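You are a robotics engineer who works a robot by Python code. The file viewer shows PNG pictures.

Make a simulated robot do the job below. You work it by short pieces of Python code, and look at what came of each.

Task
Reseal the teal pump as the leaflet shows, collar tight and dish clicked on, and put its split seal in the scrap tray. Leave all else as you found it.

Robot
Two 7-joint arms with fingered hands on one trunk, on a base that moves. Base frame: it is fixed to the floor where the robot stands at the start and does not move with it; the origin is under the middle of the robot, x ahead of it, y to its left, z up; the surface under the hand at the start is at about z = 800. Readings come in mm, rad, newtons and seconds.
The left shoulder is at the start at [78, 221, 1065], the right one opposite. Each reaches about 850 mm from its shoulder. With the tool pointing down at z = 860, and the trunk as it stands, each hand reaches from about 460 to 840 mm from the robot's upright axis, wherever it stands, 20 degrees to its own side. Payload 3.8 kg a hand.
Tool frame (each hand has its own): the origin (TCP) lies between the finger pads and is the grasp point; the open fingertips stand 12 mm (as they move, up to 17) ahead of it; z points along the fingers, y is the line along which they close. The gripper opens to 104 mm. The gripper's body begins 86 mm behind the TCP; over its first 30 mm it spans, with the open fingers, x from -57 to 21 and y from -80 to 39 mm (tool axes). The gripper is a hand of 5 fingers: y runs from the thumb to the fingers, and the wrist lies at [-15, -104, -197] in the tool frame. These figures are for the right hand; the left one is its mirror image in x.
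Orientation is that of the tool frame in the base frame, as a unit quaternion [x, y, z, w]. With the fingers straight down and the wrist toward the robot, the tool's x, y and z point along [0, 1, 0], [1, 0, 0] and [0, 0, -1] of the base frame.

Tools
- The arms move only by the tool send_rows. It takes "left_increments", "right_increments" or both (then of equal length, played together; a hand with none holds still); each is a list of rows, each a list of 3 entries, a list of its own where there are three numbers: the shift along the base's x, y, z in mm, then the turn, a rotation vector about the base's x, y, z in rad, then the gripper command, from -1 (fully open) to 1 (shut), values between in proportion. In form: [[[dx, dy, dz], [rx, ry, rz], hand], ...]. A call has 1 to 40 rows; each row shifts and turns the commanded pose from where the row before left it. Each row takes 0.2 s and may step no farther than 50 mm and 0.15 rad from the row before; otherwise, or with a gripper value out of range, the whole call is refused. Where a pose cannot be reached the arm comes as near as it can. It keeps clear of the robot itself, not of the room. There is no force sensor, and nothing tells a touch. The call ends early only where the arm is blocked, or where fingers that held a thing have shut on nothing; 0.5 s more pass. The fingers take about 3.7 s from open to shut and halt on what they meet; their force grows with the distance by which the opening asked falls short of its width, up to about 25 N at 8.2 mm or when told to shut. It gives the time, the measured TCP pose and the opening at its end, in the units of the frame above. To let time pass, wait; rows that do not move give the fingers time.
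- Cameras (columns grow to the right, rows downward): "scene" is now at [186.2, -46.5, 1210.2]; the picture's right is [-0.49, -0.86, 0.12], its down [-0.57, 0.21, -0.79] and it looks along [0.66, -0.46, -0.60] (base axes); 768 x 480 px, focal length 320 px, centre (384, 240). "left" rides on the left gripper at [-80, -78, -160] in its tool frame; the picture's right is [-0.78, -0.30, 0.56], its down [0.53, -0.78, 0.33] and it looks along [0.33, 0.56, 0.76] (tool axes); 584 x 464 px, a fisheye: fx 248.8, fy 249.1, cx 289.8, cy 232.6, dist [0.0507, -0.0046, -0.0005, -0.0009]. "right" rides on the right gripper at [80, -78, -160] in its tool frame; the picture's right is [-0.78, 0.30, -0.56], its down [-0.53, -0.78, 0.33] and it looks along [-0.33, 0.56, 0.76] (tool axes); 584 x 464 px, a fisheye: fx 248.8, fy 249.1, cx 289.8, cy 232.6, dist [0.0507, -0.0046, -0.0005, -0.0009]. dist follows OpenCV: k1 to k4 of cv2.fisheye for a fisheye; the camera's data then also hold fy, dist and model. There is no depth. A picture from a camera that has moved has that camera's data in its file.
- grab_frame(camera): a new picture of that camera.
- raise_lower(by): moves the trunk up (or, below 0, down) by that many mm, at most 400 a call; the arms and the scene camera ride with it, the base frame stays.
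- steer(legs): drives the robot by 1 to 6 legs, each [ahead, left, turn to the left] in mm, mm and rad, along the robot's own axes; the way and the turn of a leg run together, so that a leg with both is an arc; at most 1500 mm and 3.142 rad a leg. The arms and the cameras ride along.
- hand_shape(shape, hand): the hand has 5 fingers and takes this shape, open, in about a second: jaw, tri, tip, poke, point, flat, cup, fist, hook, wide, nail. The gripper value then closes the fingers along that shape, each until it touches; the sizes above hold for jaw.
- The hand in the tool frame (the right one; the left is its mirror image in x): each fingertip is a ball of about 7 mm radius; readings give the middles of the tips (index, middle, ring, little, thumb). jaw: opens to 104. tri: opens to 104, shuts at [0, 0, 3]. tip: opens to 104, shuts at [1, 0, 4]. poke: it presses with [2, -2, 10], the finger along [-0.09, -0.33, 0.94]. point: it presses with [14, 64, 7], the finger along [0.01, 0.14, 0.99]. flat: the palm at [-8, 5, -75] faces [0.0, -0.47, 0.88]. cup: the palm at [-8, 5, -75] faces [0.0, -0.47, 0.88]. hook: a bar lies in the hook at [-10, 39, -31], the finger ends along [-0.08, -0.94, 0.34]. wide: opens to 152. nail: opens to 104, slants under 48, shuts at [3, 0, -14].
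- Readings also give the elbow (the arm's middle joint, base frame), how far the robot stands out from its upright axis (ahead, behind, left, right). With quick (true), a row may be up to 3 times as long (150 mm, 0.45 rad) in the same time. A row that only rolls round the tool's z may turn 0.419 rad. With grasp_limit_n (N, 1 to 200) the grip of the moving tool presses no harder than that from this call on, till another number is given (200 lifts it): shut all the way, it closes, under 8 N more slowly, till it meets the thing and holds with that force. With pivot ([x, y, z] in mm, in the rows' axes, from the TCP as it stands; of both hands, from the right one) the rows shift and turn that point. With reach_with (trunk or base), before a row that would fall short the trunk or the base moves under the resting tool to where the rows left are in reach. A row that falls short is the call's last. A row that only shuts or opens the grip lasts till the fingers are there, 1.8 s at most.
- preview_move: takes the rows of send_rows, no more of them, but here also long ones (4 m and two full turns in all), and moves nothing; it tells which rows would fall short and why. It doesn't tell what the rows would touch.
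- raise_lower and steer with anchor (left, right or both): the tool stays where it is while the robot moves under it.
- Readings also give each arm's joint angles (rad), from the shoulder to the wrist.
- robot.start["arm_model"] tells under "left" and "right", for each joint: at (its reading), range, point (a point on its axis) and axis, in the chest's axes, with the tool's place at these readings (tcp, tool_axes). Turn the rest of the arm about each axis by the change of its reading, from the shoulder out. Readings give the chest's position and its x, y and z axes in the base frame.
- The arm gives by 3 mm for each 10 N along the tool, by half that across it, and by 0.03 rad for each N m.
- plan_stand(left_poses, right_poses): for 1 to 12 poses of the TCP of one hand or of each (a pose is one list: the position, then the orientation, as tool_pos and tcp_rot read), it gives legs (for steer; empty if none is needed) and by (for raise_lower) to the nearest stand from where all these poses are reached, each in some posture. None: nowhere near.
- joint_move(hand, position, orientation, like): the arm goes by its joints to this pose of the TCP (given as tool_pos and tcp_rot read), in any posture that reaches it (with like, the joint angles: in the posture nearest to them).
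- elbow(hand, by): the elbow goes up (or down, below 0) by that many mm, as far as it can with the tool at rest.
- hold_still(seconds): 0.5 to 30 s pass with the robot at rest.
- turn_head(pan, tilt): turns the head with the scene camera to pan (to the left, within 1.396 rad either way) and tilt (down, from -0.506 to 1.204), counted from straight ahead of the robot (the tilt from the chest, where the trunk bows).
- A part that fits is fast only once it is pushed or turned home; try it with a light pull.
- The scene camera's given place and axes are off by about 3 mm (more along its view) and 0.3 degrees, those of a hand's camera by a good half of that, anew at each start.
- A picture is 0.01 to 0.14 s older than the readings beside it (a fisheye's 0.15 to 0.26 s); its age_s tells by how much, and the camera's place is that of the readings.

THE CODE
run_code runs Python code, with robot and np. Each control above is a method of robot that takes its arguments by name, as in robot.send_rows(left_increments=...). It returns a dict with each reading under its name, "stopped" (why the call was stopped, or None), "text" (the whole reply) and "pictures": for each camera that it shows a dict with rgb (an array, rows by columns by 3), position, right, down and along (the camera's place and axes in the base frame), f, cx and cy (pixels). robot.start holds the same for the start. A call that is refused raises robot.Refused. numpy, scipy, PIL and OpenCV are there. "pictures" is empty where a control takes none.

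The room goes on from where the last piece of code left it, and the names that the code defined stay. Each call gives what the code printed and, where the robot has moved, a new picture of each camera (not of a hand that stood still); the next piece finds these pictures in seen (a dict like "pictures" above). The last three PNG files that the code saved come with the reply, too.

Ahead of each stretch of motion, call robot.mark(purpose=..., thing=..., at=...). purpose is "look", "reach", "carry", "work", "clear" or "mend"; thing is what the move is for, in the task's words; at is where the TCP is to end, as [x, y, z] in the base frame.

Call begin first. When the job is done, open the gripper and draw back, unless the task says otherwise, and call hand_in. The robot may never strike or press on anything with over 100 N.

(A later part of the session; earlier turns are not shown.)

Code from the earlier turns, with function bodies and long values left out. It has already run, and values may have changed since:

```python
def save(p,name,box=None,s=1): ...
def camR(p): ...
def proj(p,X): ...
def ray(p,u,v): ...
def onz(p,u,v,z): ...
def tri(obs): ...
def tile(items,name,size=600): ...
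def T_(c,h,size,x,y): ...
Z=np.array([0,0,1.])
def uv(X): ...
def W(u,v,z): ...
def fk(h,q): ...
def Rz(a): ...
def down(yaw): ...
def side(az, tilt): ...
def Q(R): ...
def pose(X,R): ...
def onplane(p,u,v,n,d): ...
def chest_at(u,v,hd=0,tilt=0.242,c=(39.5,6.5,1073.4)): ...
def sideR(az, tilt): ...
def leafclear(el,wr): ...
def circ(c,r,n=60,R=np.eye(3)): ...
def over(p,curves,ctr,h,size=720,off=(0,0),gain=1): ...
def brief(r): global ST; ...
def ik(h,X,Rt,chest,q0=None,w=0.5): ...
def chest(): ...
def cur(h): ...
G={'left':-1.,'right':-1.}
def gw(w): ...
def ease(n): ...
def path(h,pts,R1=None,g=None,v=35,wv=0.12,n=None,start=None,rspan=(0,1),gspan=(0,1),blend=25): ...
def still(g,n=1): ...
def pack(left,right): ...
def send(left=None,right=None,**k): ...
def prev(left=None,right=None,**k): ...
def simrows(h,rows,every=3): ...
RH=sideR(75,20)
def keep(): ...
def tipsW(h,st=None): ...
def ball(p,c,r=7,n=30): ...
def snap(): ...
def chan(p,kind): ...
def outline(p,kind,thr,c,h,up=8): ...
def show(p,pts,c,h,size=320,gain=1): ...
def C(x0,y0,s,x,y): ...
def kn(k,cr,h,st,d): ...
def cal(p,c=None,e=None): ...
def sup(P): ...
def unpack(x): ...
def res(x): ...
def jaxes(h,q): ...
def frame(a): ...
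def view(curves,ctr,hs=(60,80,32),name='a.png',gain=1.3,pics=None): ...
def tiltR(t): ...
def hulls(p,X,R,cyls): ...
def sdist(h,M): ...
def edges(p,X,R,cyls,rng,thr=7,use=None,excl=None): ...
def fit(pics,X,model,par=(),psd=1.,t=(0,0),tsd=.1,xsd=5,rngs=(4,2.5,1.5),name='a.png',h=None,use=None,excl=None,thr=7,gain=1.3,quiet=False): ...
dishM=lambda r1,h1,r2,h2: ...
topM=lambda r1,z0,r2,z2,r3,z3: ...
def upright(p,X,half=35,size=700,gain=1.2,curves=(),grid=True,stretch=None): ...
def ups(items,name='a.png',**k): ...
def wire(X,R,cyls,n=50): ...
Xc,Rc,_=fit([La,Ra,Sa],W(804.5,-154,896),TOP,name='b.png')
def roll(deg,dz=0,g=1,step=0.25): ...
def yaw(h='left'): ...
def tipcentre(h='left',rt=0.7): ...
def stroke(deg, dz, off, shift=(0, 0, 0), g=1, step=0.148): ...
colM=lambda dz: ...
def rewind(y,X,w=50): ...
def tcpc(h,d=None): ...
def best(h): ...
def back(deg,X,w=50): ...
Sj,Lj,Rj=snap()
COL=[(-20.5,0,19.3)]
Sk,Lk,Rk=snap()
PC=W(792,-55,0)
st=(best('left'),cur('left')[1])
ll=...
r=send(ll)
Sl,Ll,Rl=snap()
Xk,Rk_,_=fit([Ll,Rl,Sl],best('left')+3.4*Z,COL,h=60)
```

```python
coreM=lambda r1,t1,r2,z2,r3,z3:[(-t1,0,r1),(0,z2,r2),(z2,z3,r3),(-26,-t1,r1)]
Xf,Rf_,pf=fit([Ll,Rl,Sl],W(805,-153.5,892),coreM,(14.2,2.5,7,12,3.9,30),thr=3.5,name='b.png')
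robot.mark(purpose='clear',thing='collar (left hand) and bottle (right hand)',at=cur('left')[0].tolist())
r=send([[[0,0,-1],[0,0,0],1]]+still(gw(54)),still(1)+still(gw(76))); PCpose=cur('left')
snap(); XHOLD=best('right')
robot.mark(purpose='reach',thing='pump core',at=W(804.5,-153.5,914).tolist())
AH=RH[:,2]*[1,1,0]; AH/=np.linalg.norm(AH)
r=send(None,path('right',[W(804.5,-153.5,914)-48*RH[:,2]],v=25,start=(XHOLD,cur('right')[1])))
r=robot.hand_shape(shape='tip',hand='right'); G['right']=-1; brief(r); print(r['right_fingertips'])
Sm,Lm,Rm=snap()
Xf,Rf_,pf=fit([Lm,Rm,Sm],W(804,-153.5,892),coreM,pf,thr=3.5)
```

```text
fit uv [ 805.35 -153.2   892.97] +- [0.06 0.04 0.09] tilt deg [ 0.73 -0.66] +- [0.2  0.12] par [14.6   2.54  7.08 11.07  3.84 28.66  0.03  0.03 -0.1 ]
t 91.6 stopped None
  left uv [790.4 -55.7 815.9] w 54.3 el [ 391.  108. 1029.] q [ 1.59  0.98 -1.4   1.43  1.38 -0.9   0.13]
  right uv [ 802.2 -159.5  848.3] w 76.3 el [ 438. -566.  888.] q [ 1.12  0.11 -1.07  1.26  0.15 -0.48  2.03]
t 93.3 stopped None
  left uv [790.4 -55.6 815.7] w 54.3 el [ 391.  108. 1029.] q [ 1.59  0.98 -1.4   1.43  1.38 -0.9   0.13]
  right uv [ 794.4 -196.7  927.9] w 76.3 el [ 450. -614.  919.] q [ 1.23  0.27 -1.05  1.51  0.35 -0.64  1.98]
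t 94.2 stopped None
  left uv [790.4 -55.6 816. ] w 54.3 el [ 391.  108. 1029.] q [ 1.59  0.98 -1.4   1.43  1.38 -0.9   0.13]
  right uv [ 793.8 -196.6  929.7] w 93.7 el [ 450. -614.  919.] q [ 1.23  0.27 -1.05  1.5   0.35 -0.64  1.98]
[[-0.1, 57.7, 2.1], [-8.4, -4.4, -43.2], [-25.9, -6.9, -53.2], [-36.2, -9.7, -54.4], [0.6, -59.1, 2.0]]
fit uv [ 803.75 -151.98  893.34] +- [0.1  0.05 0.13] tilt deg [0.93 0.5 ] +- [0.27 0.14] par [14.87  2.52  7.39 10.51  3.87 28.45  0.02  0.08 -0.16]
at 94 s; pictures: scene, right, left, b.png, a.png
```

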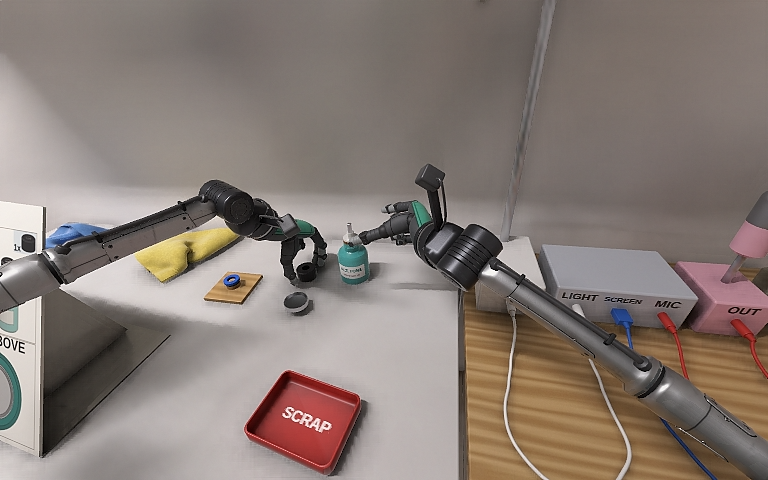

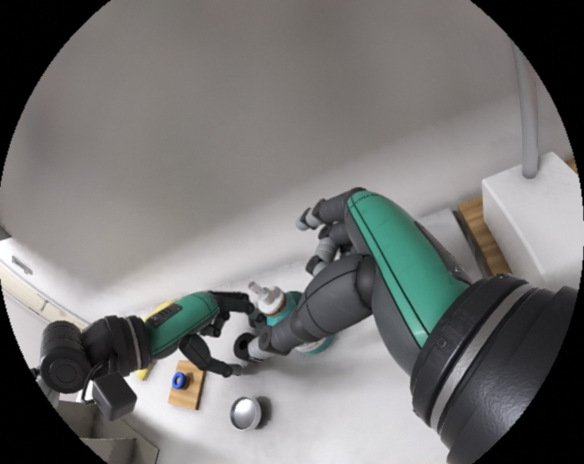

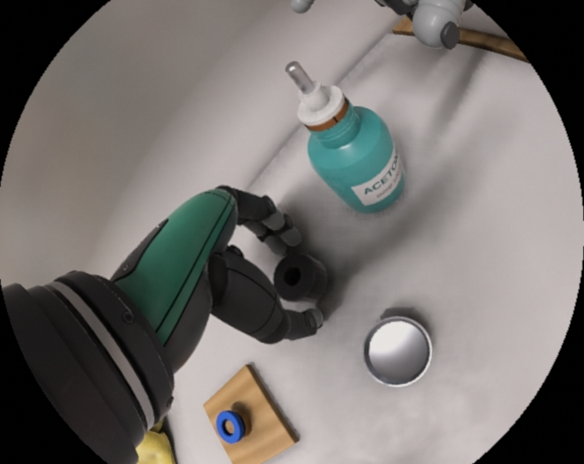

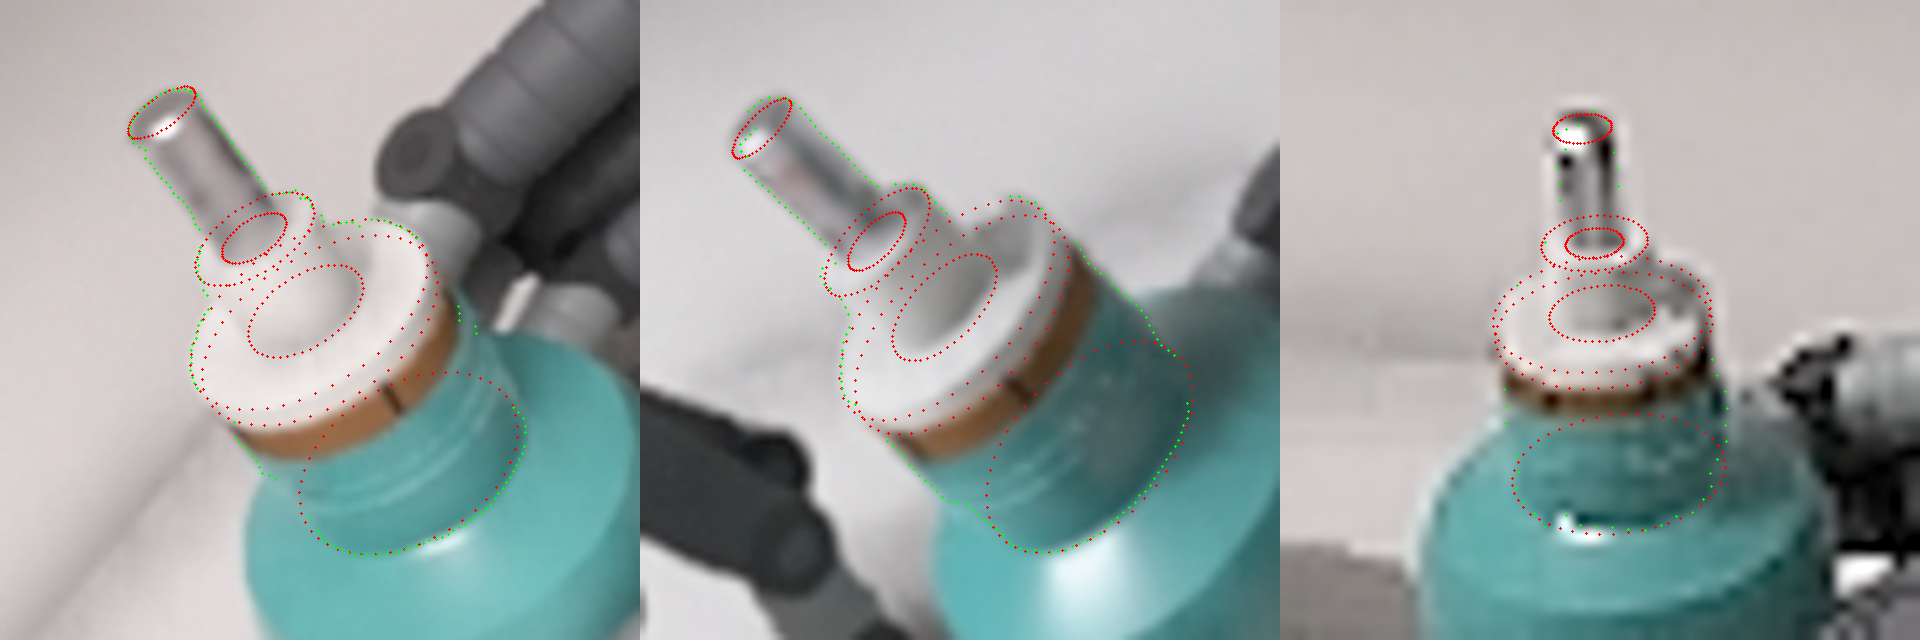

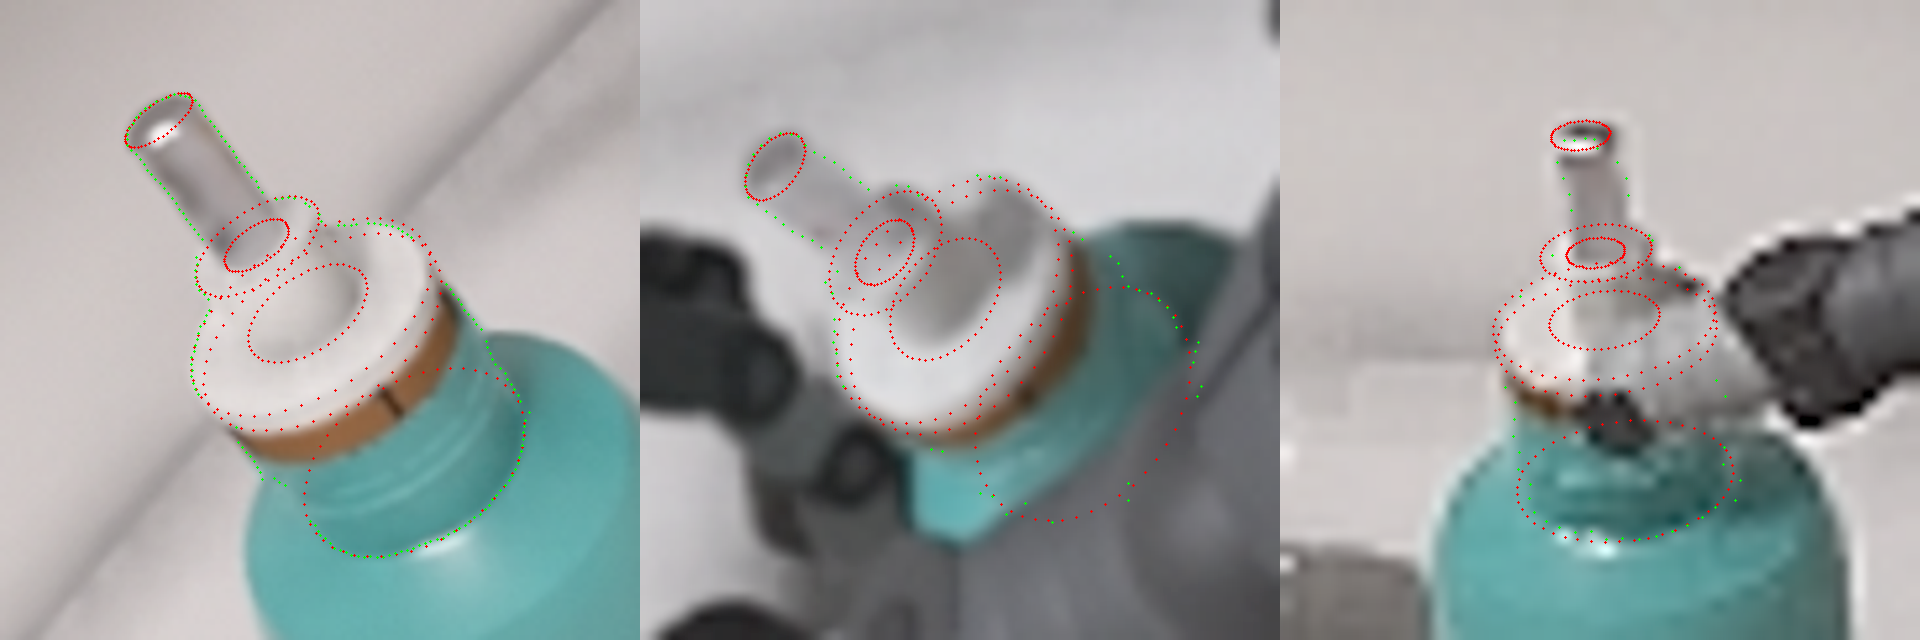

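```python
CORE=[(-2.5,0,14.5),(0,11,7.1),(11,28.6,3.85)]
XS=W(804.0,-152.4,913.5)-RH@np.array([0.7,0,3.5])
r=send(None,path('right',[XS],RH,g=gw(26),n=9,start=(best('right'),cur('right')[1]))+still(gw(22)))
Sn,Ln,Rn=snap(); print(r['right_fingertips'],uv(XS),uv(tcpc('right')[0]))
tr=tipsW('right')[[0,4]]; print([uv(a) for a in tr])
vc=ups([(Ln,Xf+15*Z),(Rn,Xf+15*Z),(Sn,Xf+15*Z)],half=35,size=640,curves=[np.linspace(tr[0],tr[1],21)]);
```

```text
t 97.3 stopped None
  left uv [790.4 -55.6 816. ] w 54.3 el [ 391.  108. 1029.] q [ 1.59  0.98 -1.4   1.43  1.38 -0.9   0.13]
  right uv [ 803.5 -155.8  915.9] w 22.1 el [ 454. -569.  914.] q [ 1.23  0.12 -1.06  1.35  0.28 -0.61  1.98]
[[0.1, 18.1, 4.1], [-8.7, -3.9, -47.4], [-25.2, -7.4, -55.9], [-35.9, -7.3, -62.4], [-0.4, -19.1, 3.1]] [ 803.09 -155.81  914.04] [ 801.42 -155.39  914.98]
[array([ 821.96, -156.74,  914.53]), array([ 785.72, -148.25,  914.5 ])]
at 97 s; pictures: scene, right, a.png
```

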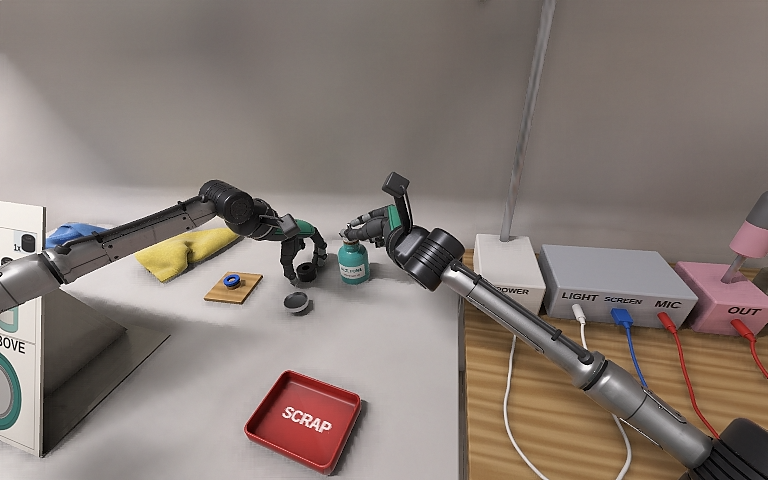

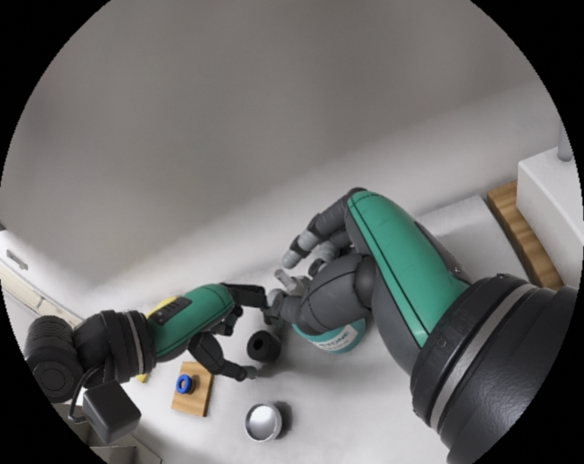

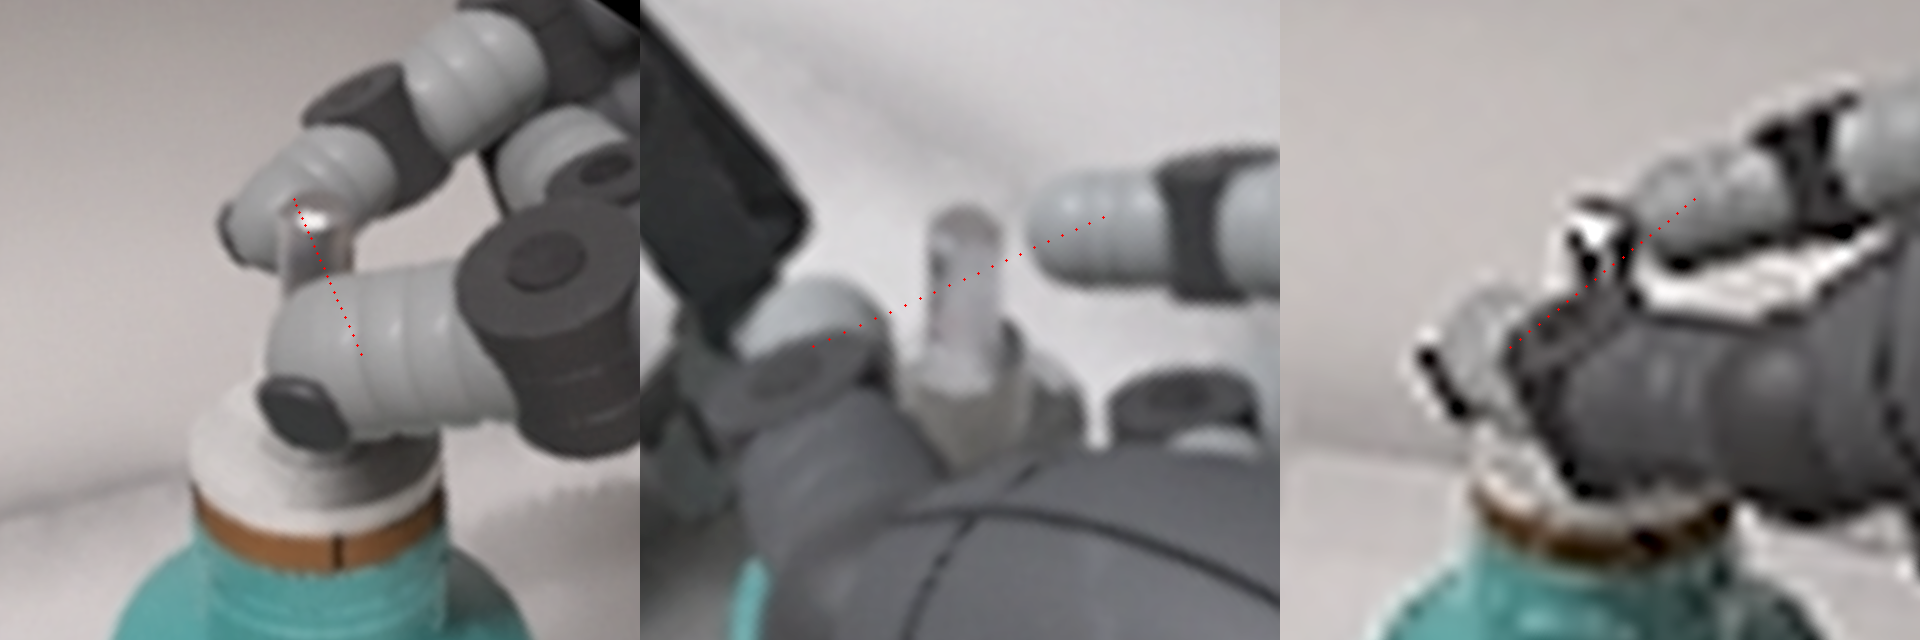

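```python
r=send(None,still(1),grasp_limit_n=14); print(r['right_fingertips']); So,Lo,Ro=snap(); XGRIP=best('right')
robot.mark(purpose='carry',thing='pump core',at=(XGRIP+100*Z).tolist())
r=send(None,[[[0,0,z],[0,0,0],1] for z in (2,4,7,9,9,7,4)]); print(r['right_fingertips']); Sp,Lp,Rp=snap()
vc=ups([(Lo,Xf+15*Z),(Lp,Xf+15*Z),(Sp,Xf+15*Z)],half=55,size=640);
```

```text
t 98.8 stopped None
  left uv [790.4 -55.6 816. ] w 54.3 el [ 391.  108. 1029.] q [ 1.59  0.98 -1.4   1.43  1.38 -0.9   0.13]
  right uv [ 803.3 -155.8  916. ] w 3.8 el [ 454. -569.  914.] q [ 1.23  0.12 -1.06  1.35  0.28 -0.61  1.98]
[[0.8, 9.0, 3.6], [-9.2, -3.4, -50.3], [-25.6, -6.5, -60.2], [-36.1, -8.3, -65.2], [-0.1, -8.0, 2.9]]
t 100.7 stopped None
  left uv [790.4 -55.6 816. ] w 54.3 el [ 391.  108. 1029.] q [ 1.59  0.98 -1.4   1.43  1.38 -0.9   0.13]
  right uv [ 801.6 -156.3  955.2] w 2.9 el [ 462. -574.  935.] q [ 1.3   0.13 -1.05  1.39  0.35 -0.68  1.97]
[[3.8, 8.6, 4.3], [-9.2, -2.5, -58.9], [-25.5, -5.3, -65.2], [-36.6, -6.3, -70.4], [1.4, -8.0, 3.0]]
at 101 s; pictures: scene, right, a.png
```

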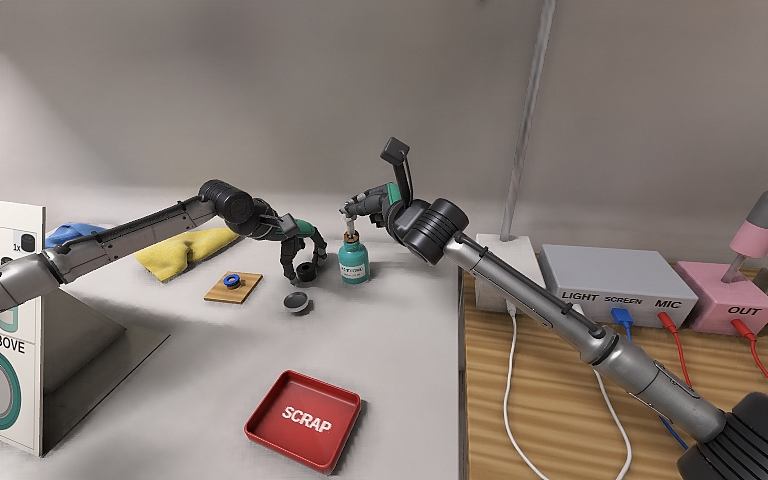

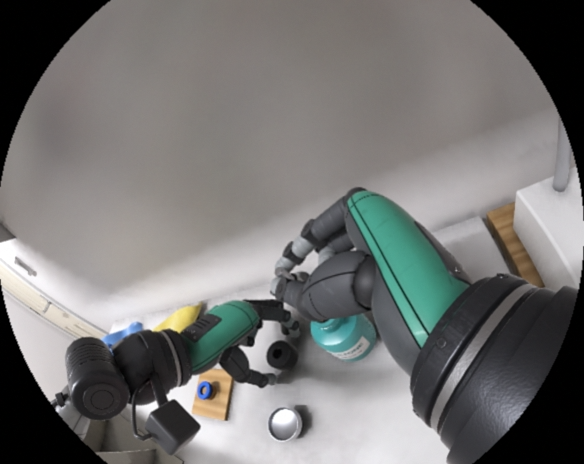

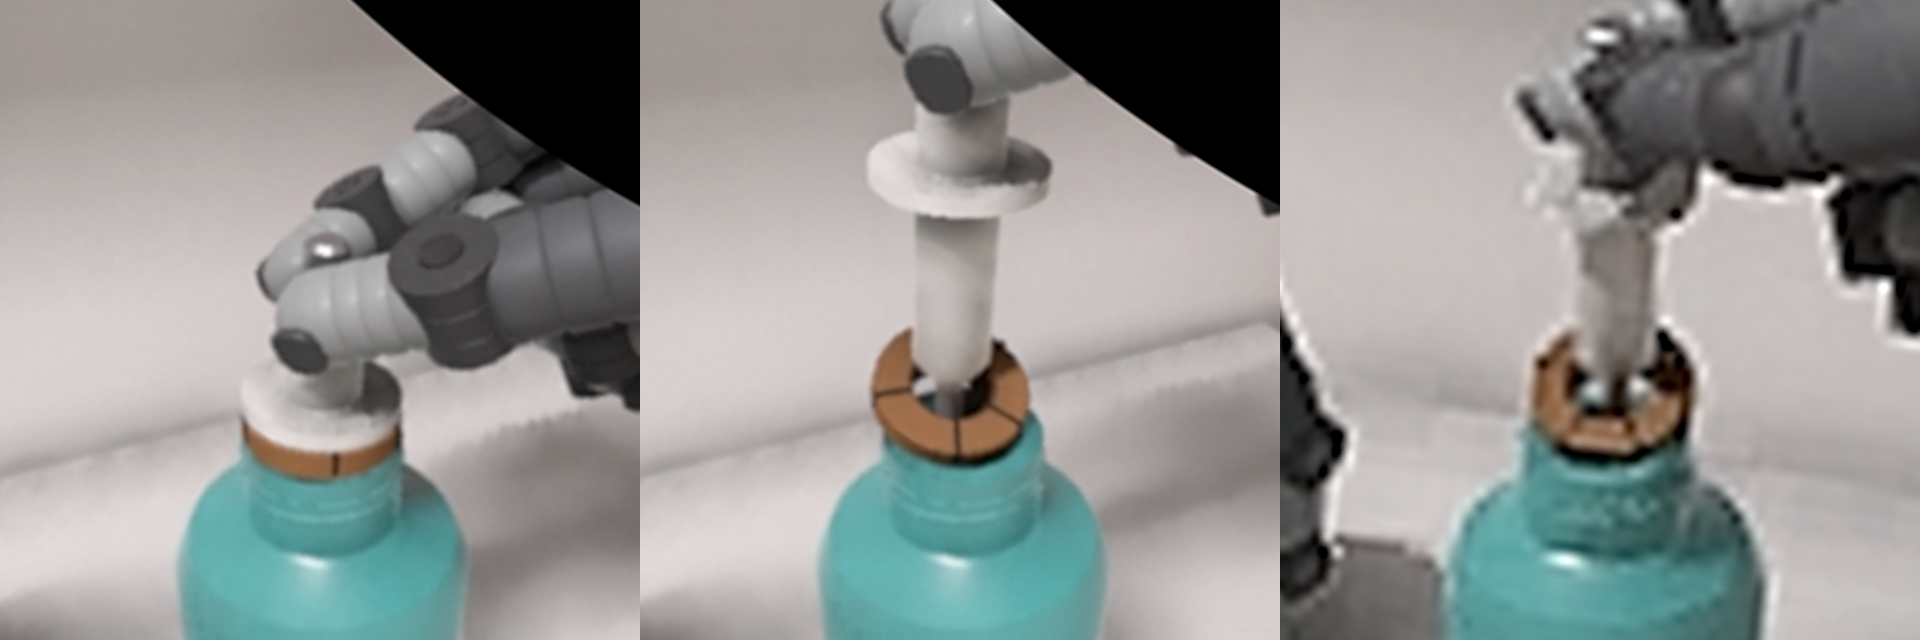

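```python
core2=lambda rb,zb,zc:[(-2.5,0,14.5),(0,11,7.1),(zb,-2.5,rb),(zc,zb,2.3,rb)]
Xq,Rq,pq=fit([Lp,Sp],W(803,-152,933),core2,(6.4,-32,-37),thr=3.5,psd=2,tsd=.2,h=60)
SEAL=[(-4.5,0,14.2)]
Xo,Ro_,_=fit([Lp,Sp],W(803,-150.5,895),SEAL,t=(-.4,0),tsd=.2,name='b.png')
save(Rp,'c.png',(250,230,370,350),7)
```

```text
fit uv [ 806.87 -153.32  933.22] +- [0.42 0.19 0.18] tilt deg [-4.21 -0.3 ] +- [0.81 0.38] par [  6.88 -33.47 -37.    -0.01  -0.12]
fit uv [ 807.18 -152.03  893.03] +- [0.47 0.19 0.34] tilt deg [-27.25  -0.91] +- [1.32 1.21] par [0.33 0.  ]
at 101 s; pictures: a.png, b.png, c.png
```

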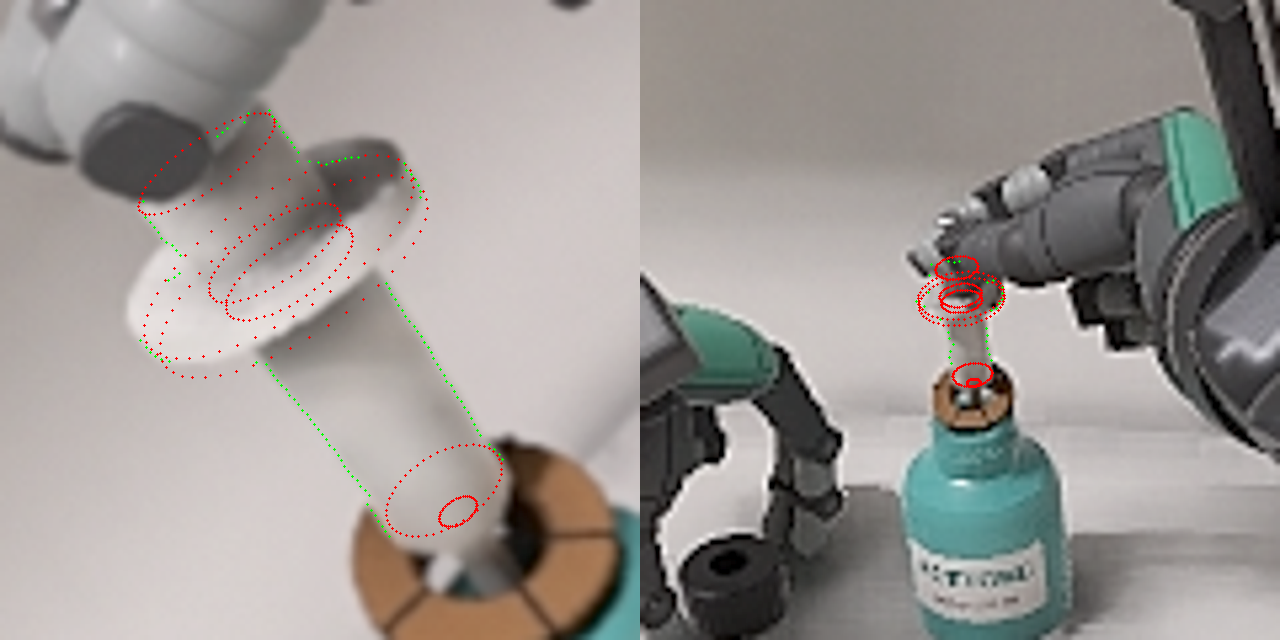

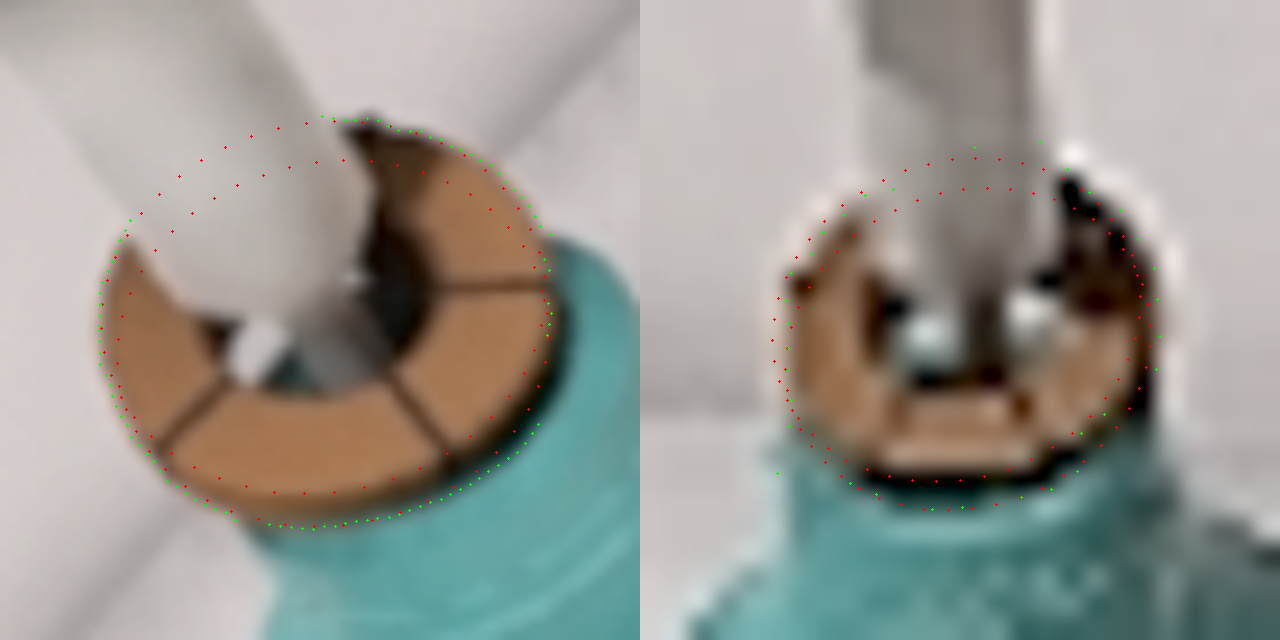

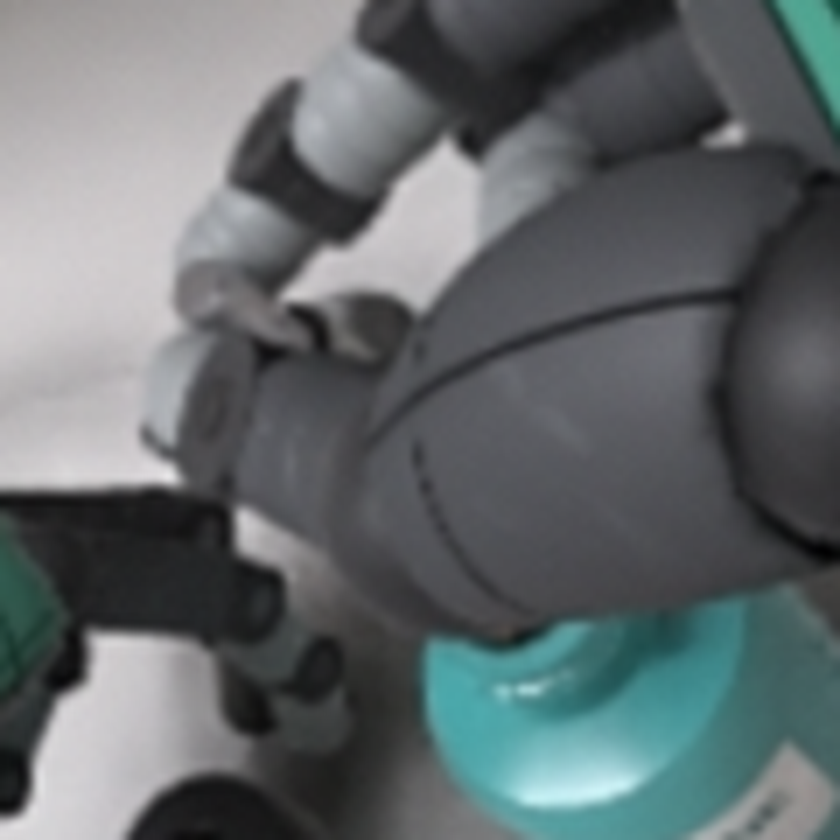

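```python
Xq,Rq,pq=fit([Lp,Sp],W(806,-153,934),core2,(6.7,-33,-36),t=(-.17,0),thr=2.5,psd=1,tsd=.2,h=60,name='b.png',rngs=(3,2,1.5))
robot.mark(purpose='mend',thing='pump core',at=cur('right')[0].tolist())
r=send(None,still(1),grasp_limit_n=6); print(r['right_fingertips']); Sq,Lq,Rq_=snap()
Xq,Rq,pq=fit([Lq,Sq],W(806,-153,934),core2,(6.7,-33,-36),t=(-.17,0),thr=2.5,psd=1,tsd=.2,h=60,rngs=(3,2,1.5))
vc=ups([(Lp,Xf+15*Z),(Lq,Xf+15*Z),(Sq,Xf+15*Z)],'c.png',half=55,size=640);
```

```text
fit uv [ 806.1  -153.07  935.58] +- [0.36 0.16 0.14] tilt deg [-5.99  0.36] +- [0.43 0.22] par [  6.83 -32.85 -36.     0.08  -0.01]
t 101.4 stopped None
  left uv [790.4 -55.6 815.9] w 54.3 el [ 391.  108. 1029.] q [ 1.59  0.98 -1.4   1.43  1.38 -0.9   0.13]
  right uv [ 801.9 -156.2  955.7] w 3.8 el [ 465. -570.  933.] q [ 1.31  0.13 -1.05  1.39  0.35 -0.68  1.97]
[[0.5, 8.3, 3.9], [-7.9, -1.3, -58.7], [-25.3, -4.4, -65.4], [-36.6, -6.3, -70.4], [2.3, -8.2, 3.0]]
fit uv [ 804.49 -152.88  935.19] +- [0.35 0.16 0.15] tilt deg [ 2.12 -2.48] +- [0.41 0.23] par [  6.26 -33.22 -36.     0.04   0.02]
at 101 s; pictures: scene, b.png, a.png, c.png
```

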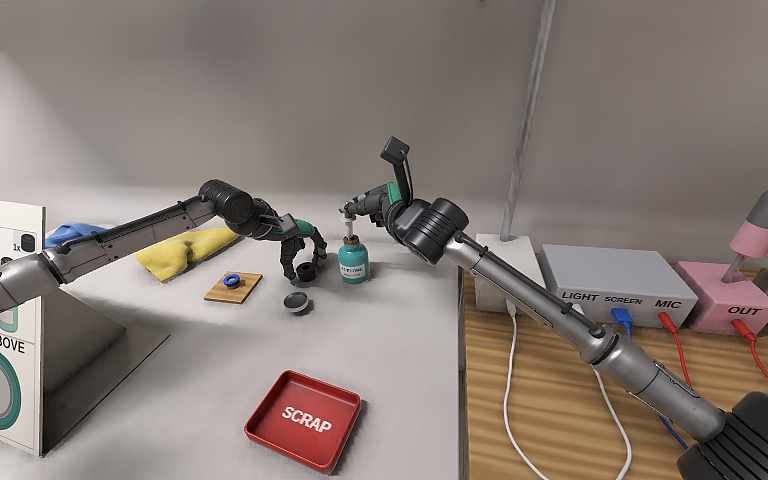

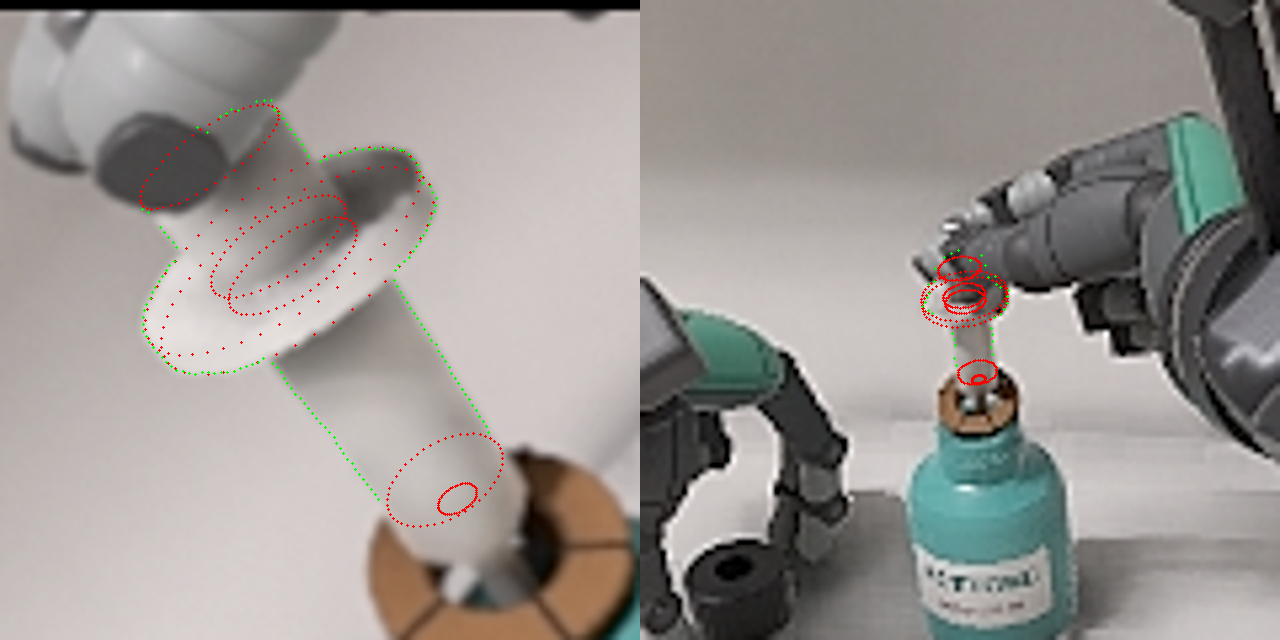

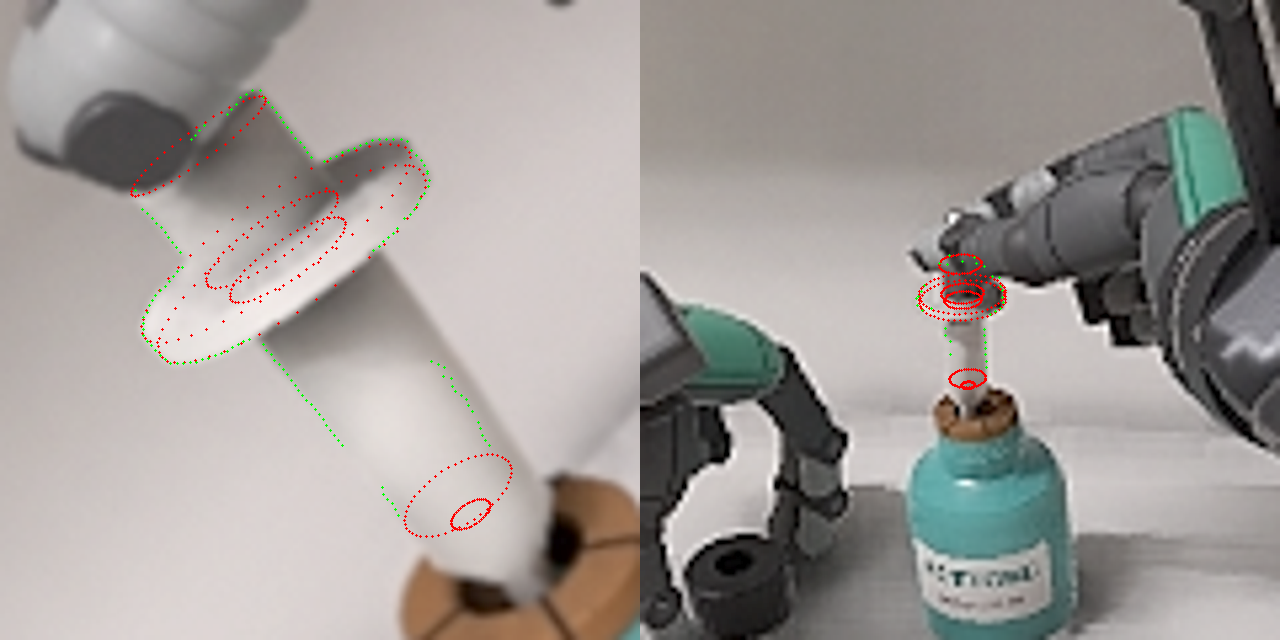

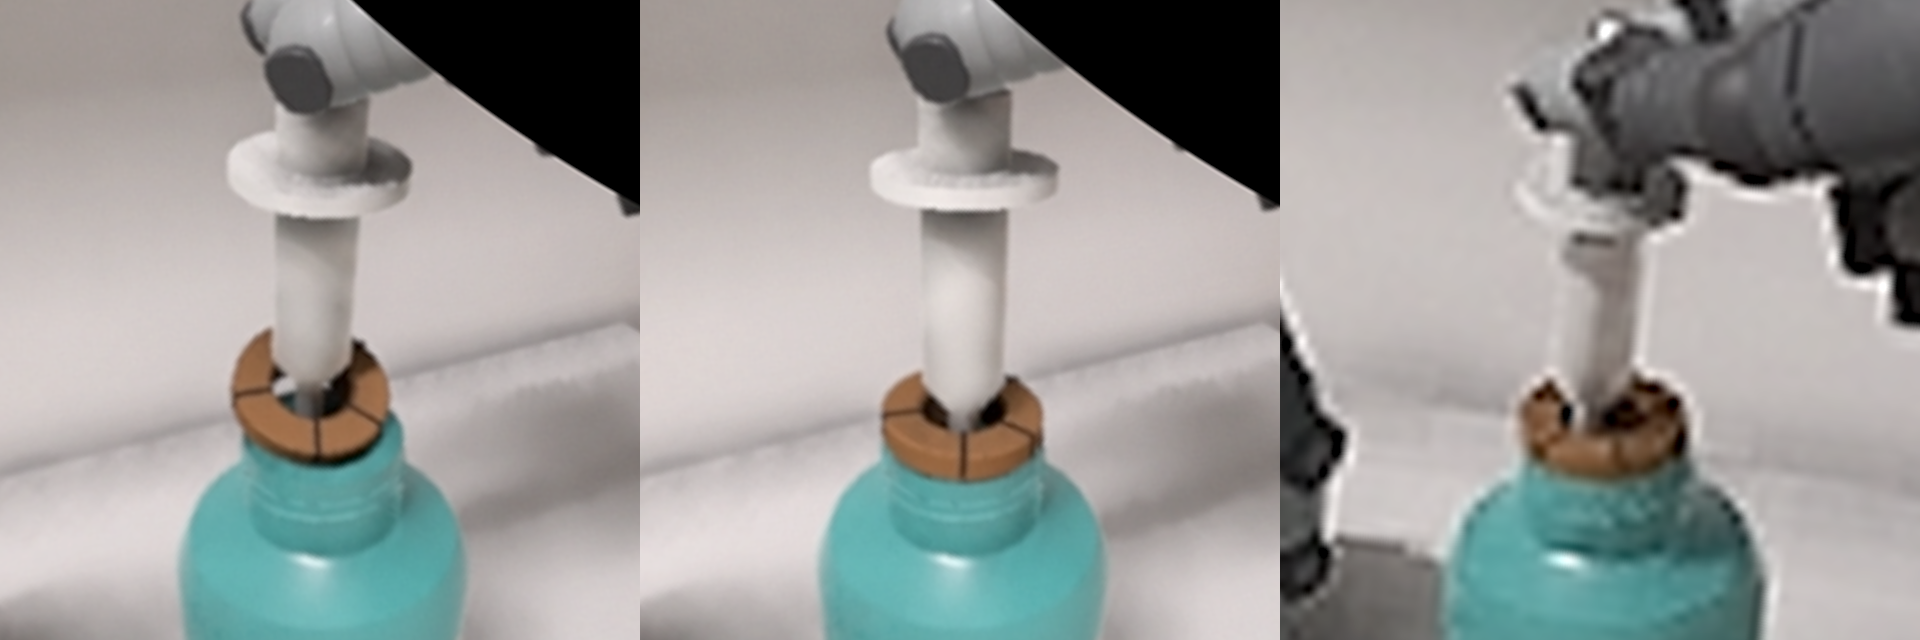

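```python
robot.mark(purpose='carry',thing='pump core',at=(XGRIP+90*Z).tolist())
r=send(None,[[(z*Z+W(.1,-.1,0)).tolist(),[0,0,0],1] for z in (3,7,8,6,3)]); print(r['right_fingertips']); Sr,Lr,Rr=snap()
vc=ups([(Lr,Xf+25*Z),(Sr,Xf+25*Z)],'c.png',half=60,size=720);
```

```text
t 102.9 stopped None
  left uv [790.4 -55.7 815.9] w 54.3 el [ 391.  108. 1029.] q [ 1.59  0.98 -1.4   1.43  1.38 -0.9   0.13]
  right uv [ 803.9 -156.1  982.8] w 4.5 el [ 471. -572.  947.] q [ 1.35  0.13 -1.03  1.4   0.4  -0.73  1.94]
[[0.5, 8.3, 3.9], [-7.9, -1.3, -58.7], [-25.3, -4.4, -65.4], [-36.6, -6.3, -70.4], [0.8, -9.2, 2.8]]
at 103 s; pictures: scene, right, c.png
```

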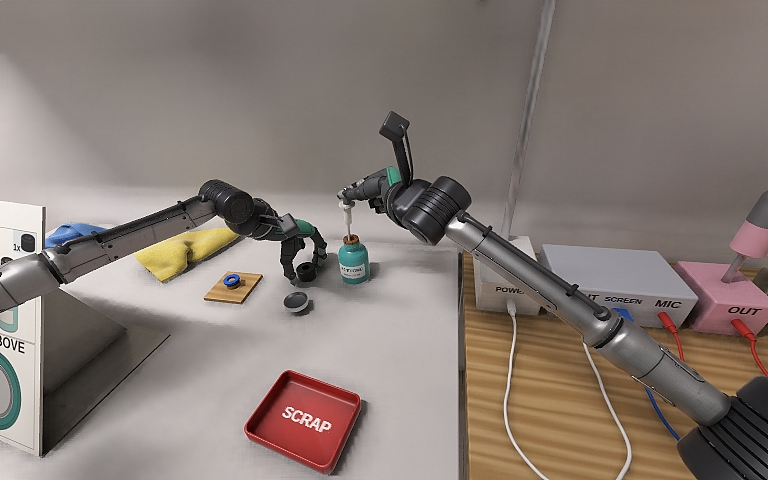

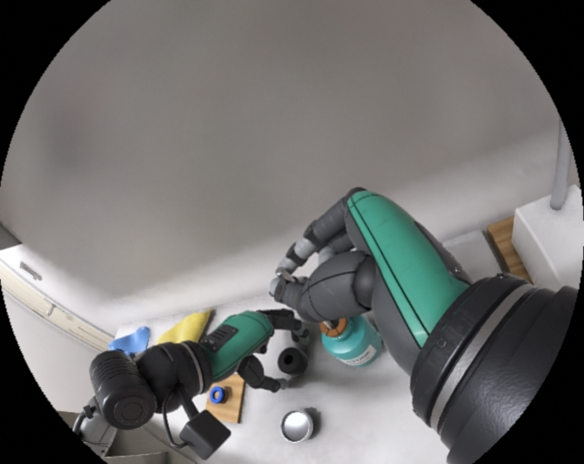

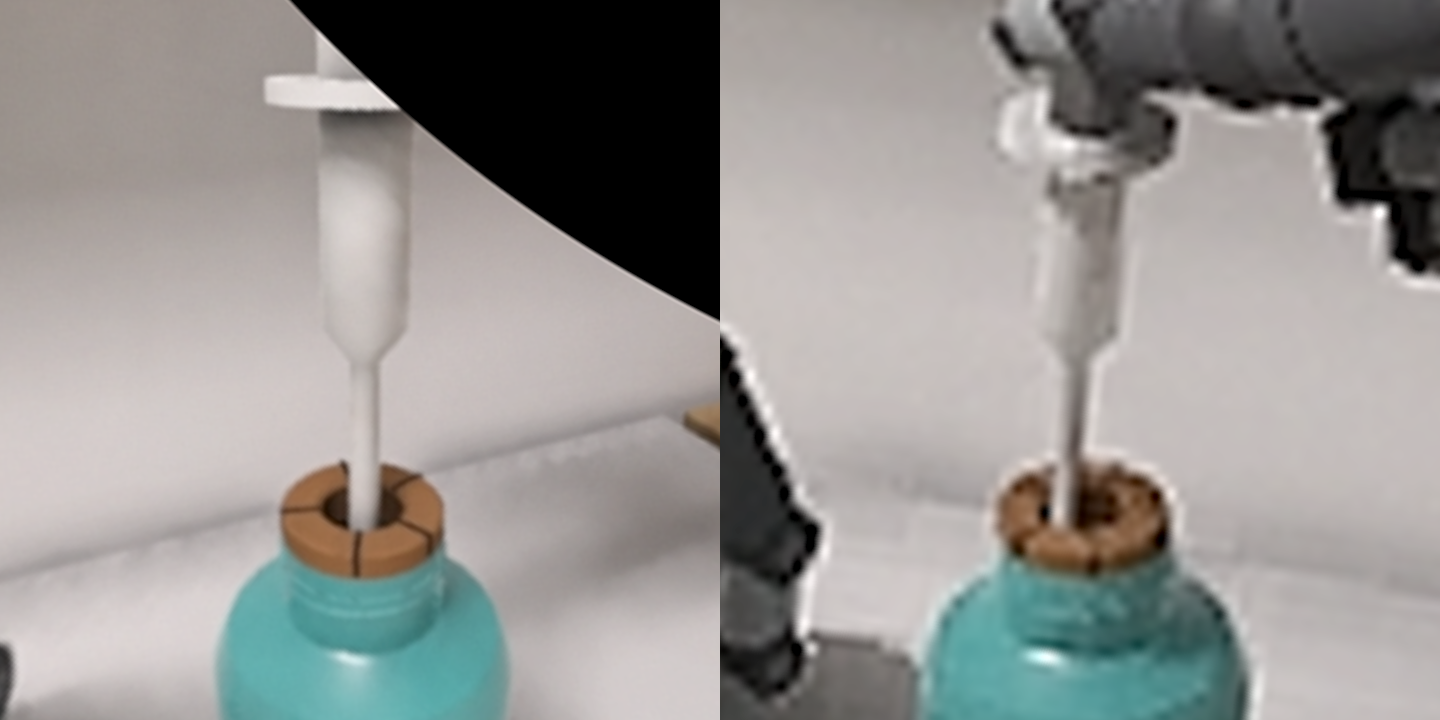

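```python
r=send(None,[[W(1.8,-.7,2).tolist(),[0,0,0],1],[W(1,-.4,6).tolist(),[0,0,0],1]]+[[[0,0,z],[0,0,0],1] for z in (9,7,3)]); print(r['right_fingertips']); Ss,Ls,Rs=snap()
vc=ups([(Ls,Xf+40*Z),(Rs,Xf+40*Z),(Ss,Xf+40*Z)],'c.png',half=70,size=640);
```

```text
t 104.4 stopped None
  left uv [790.4 -55.7 815.9] w 54.3 el [ 391.  108. 1029.] q [ 1.59  0.98 -1.4   1.43  1.38 -0.9   0.13]
  right uv [ 806.  -158.1 1010.9] w 5.5 el [ 478. -573.  962.] q [ 1.41  0.13 -1.03  1.39  0.46 -0.76  1.93]
[[0.5, 8.3, 3.9], [-7.9, -1.3, -58.7], [-25.3, -4.4, -65.4], [-36.6, -6.3, -70.4], [0.8, -9.2, 2.8]]
at 104 s; pictures: scene, right, c.png
```

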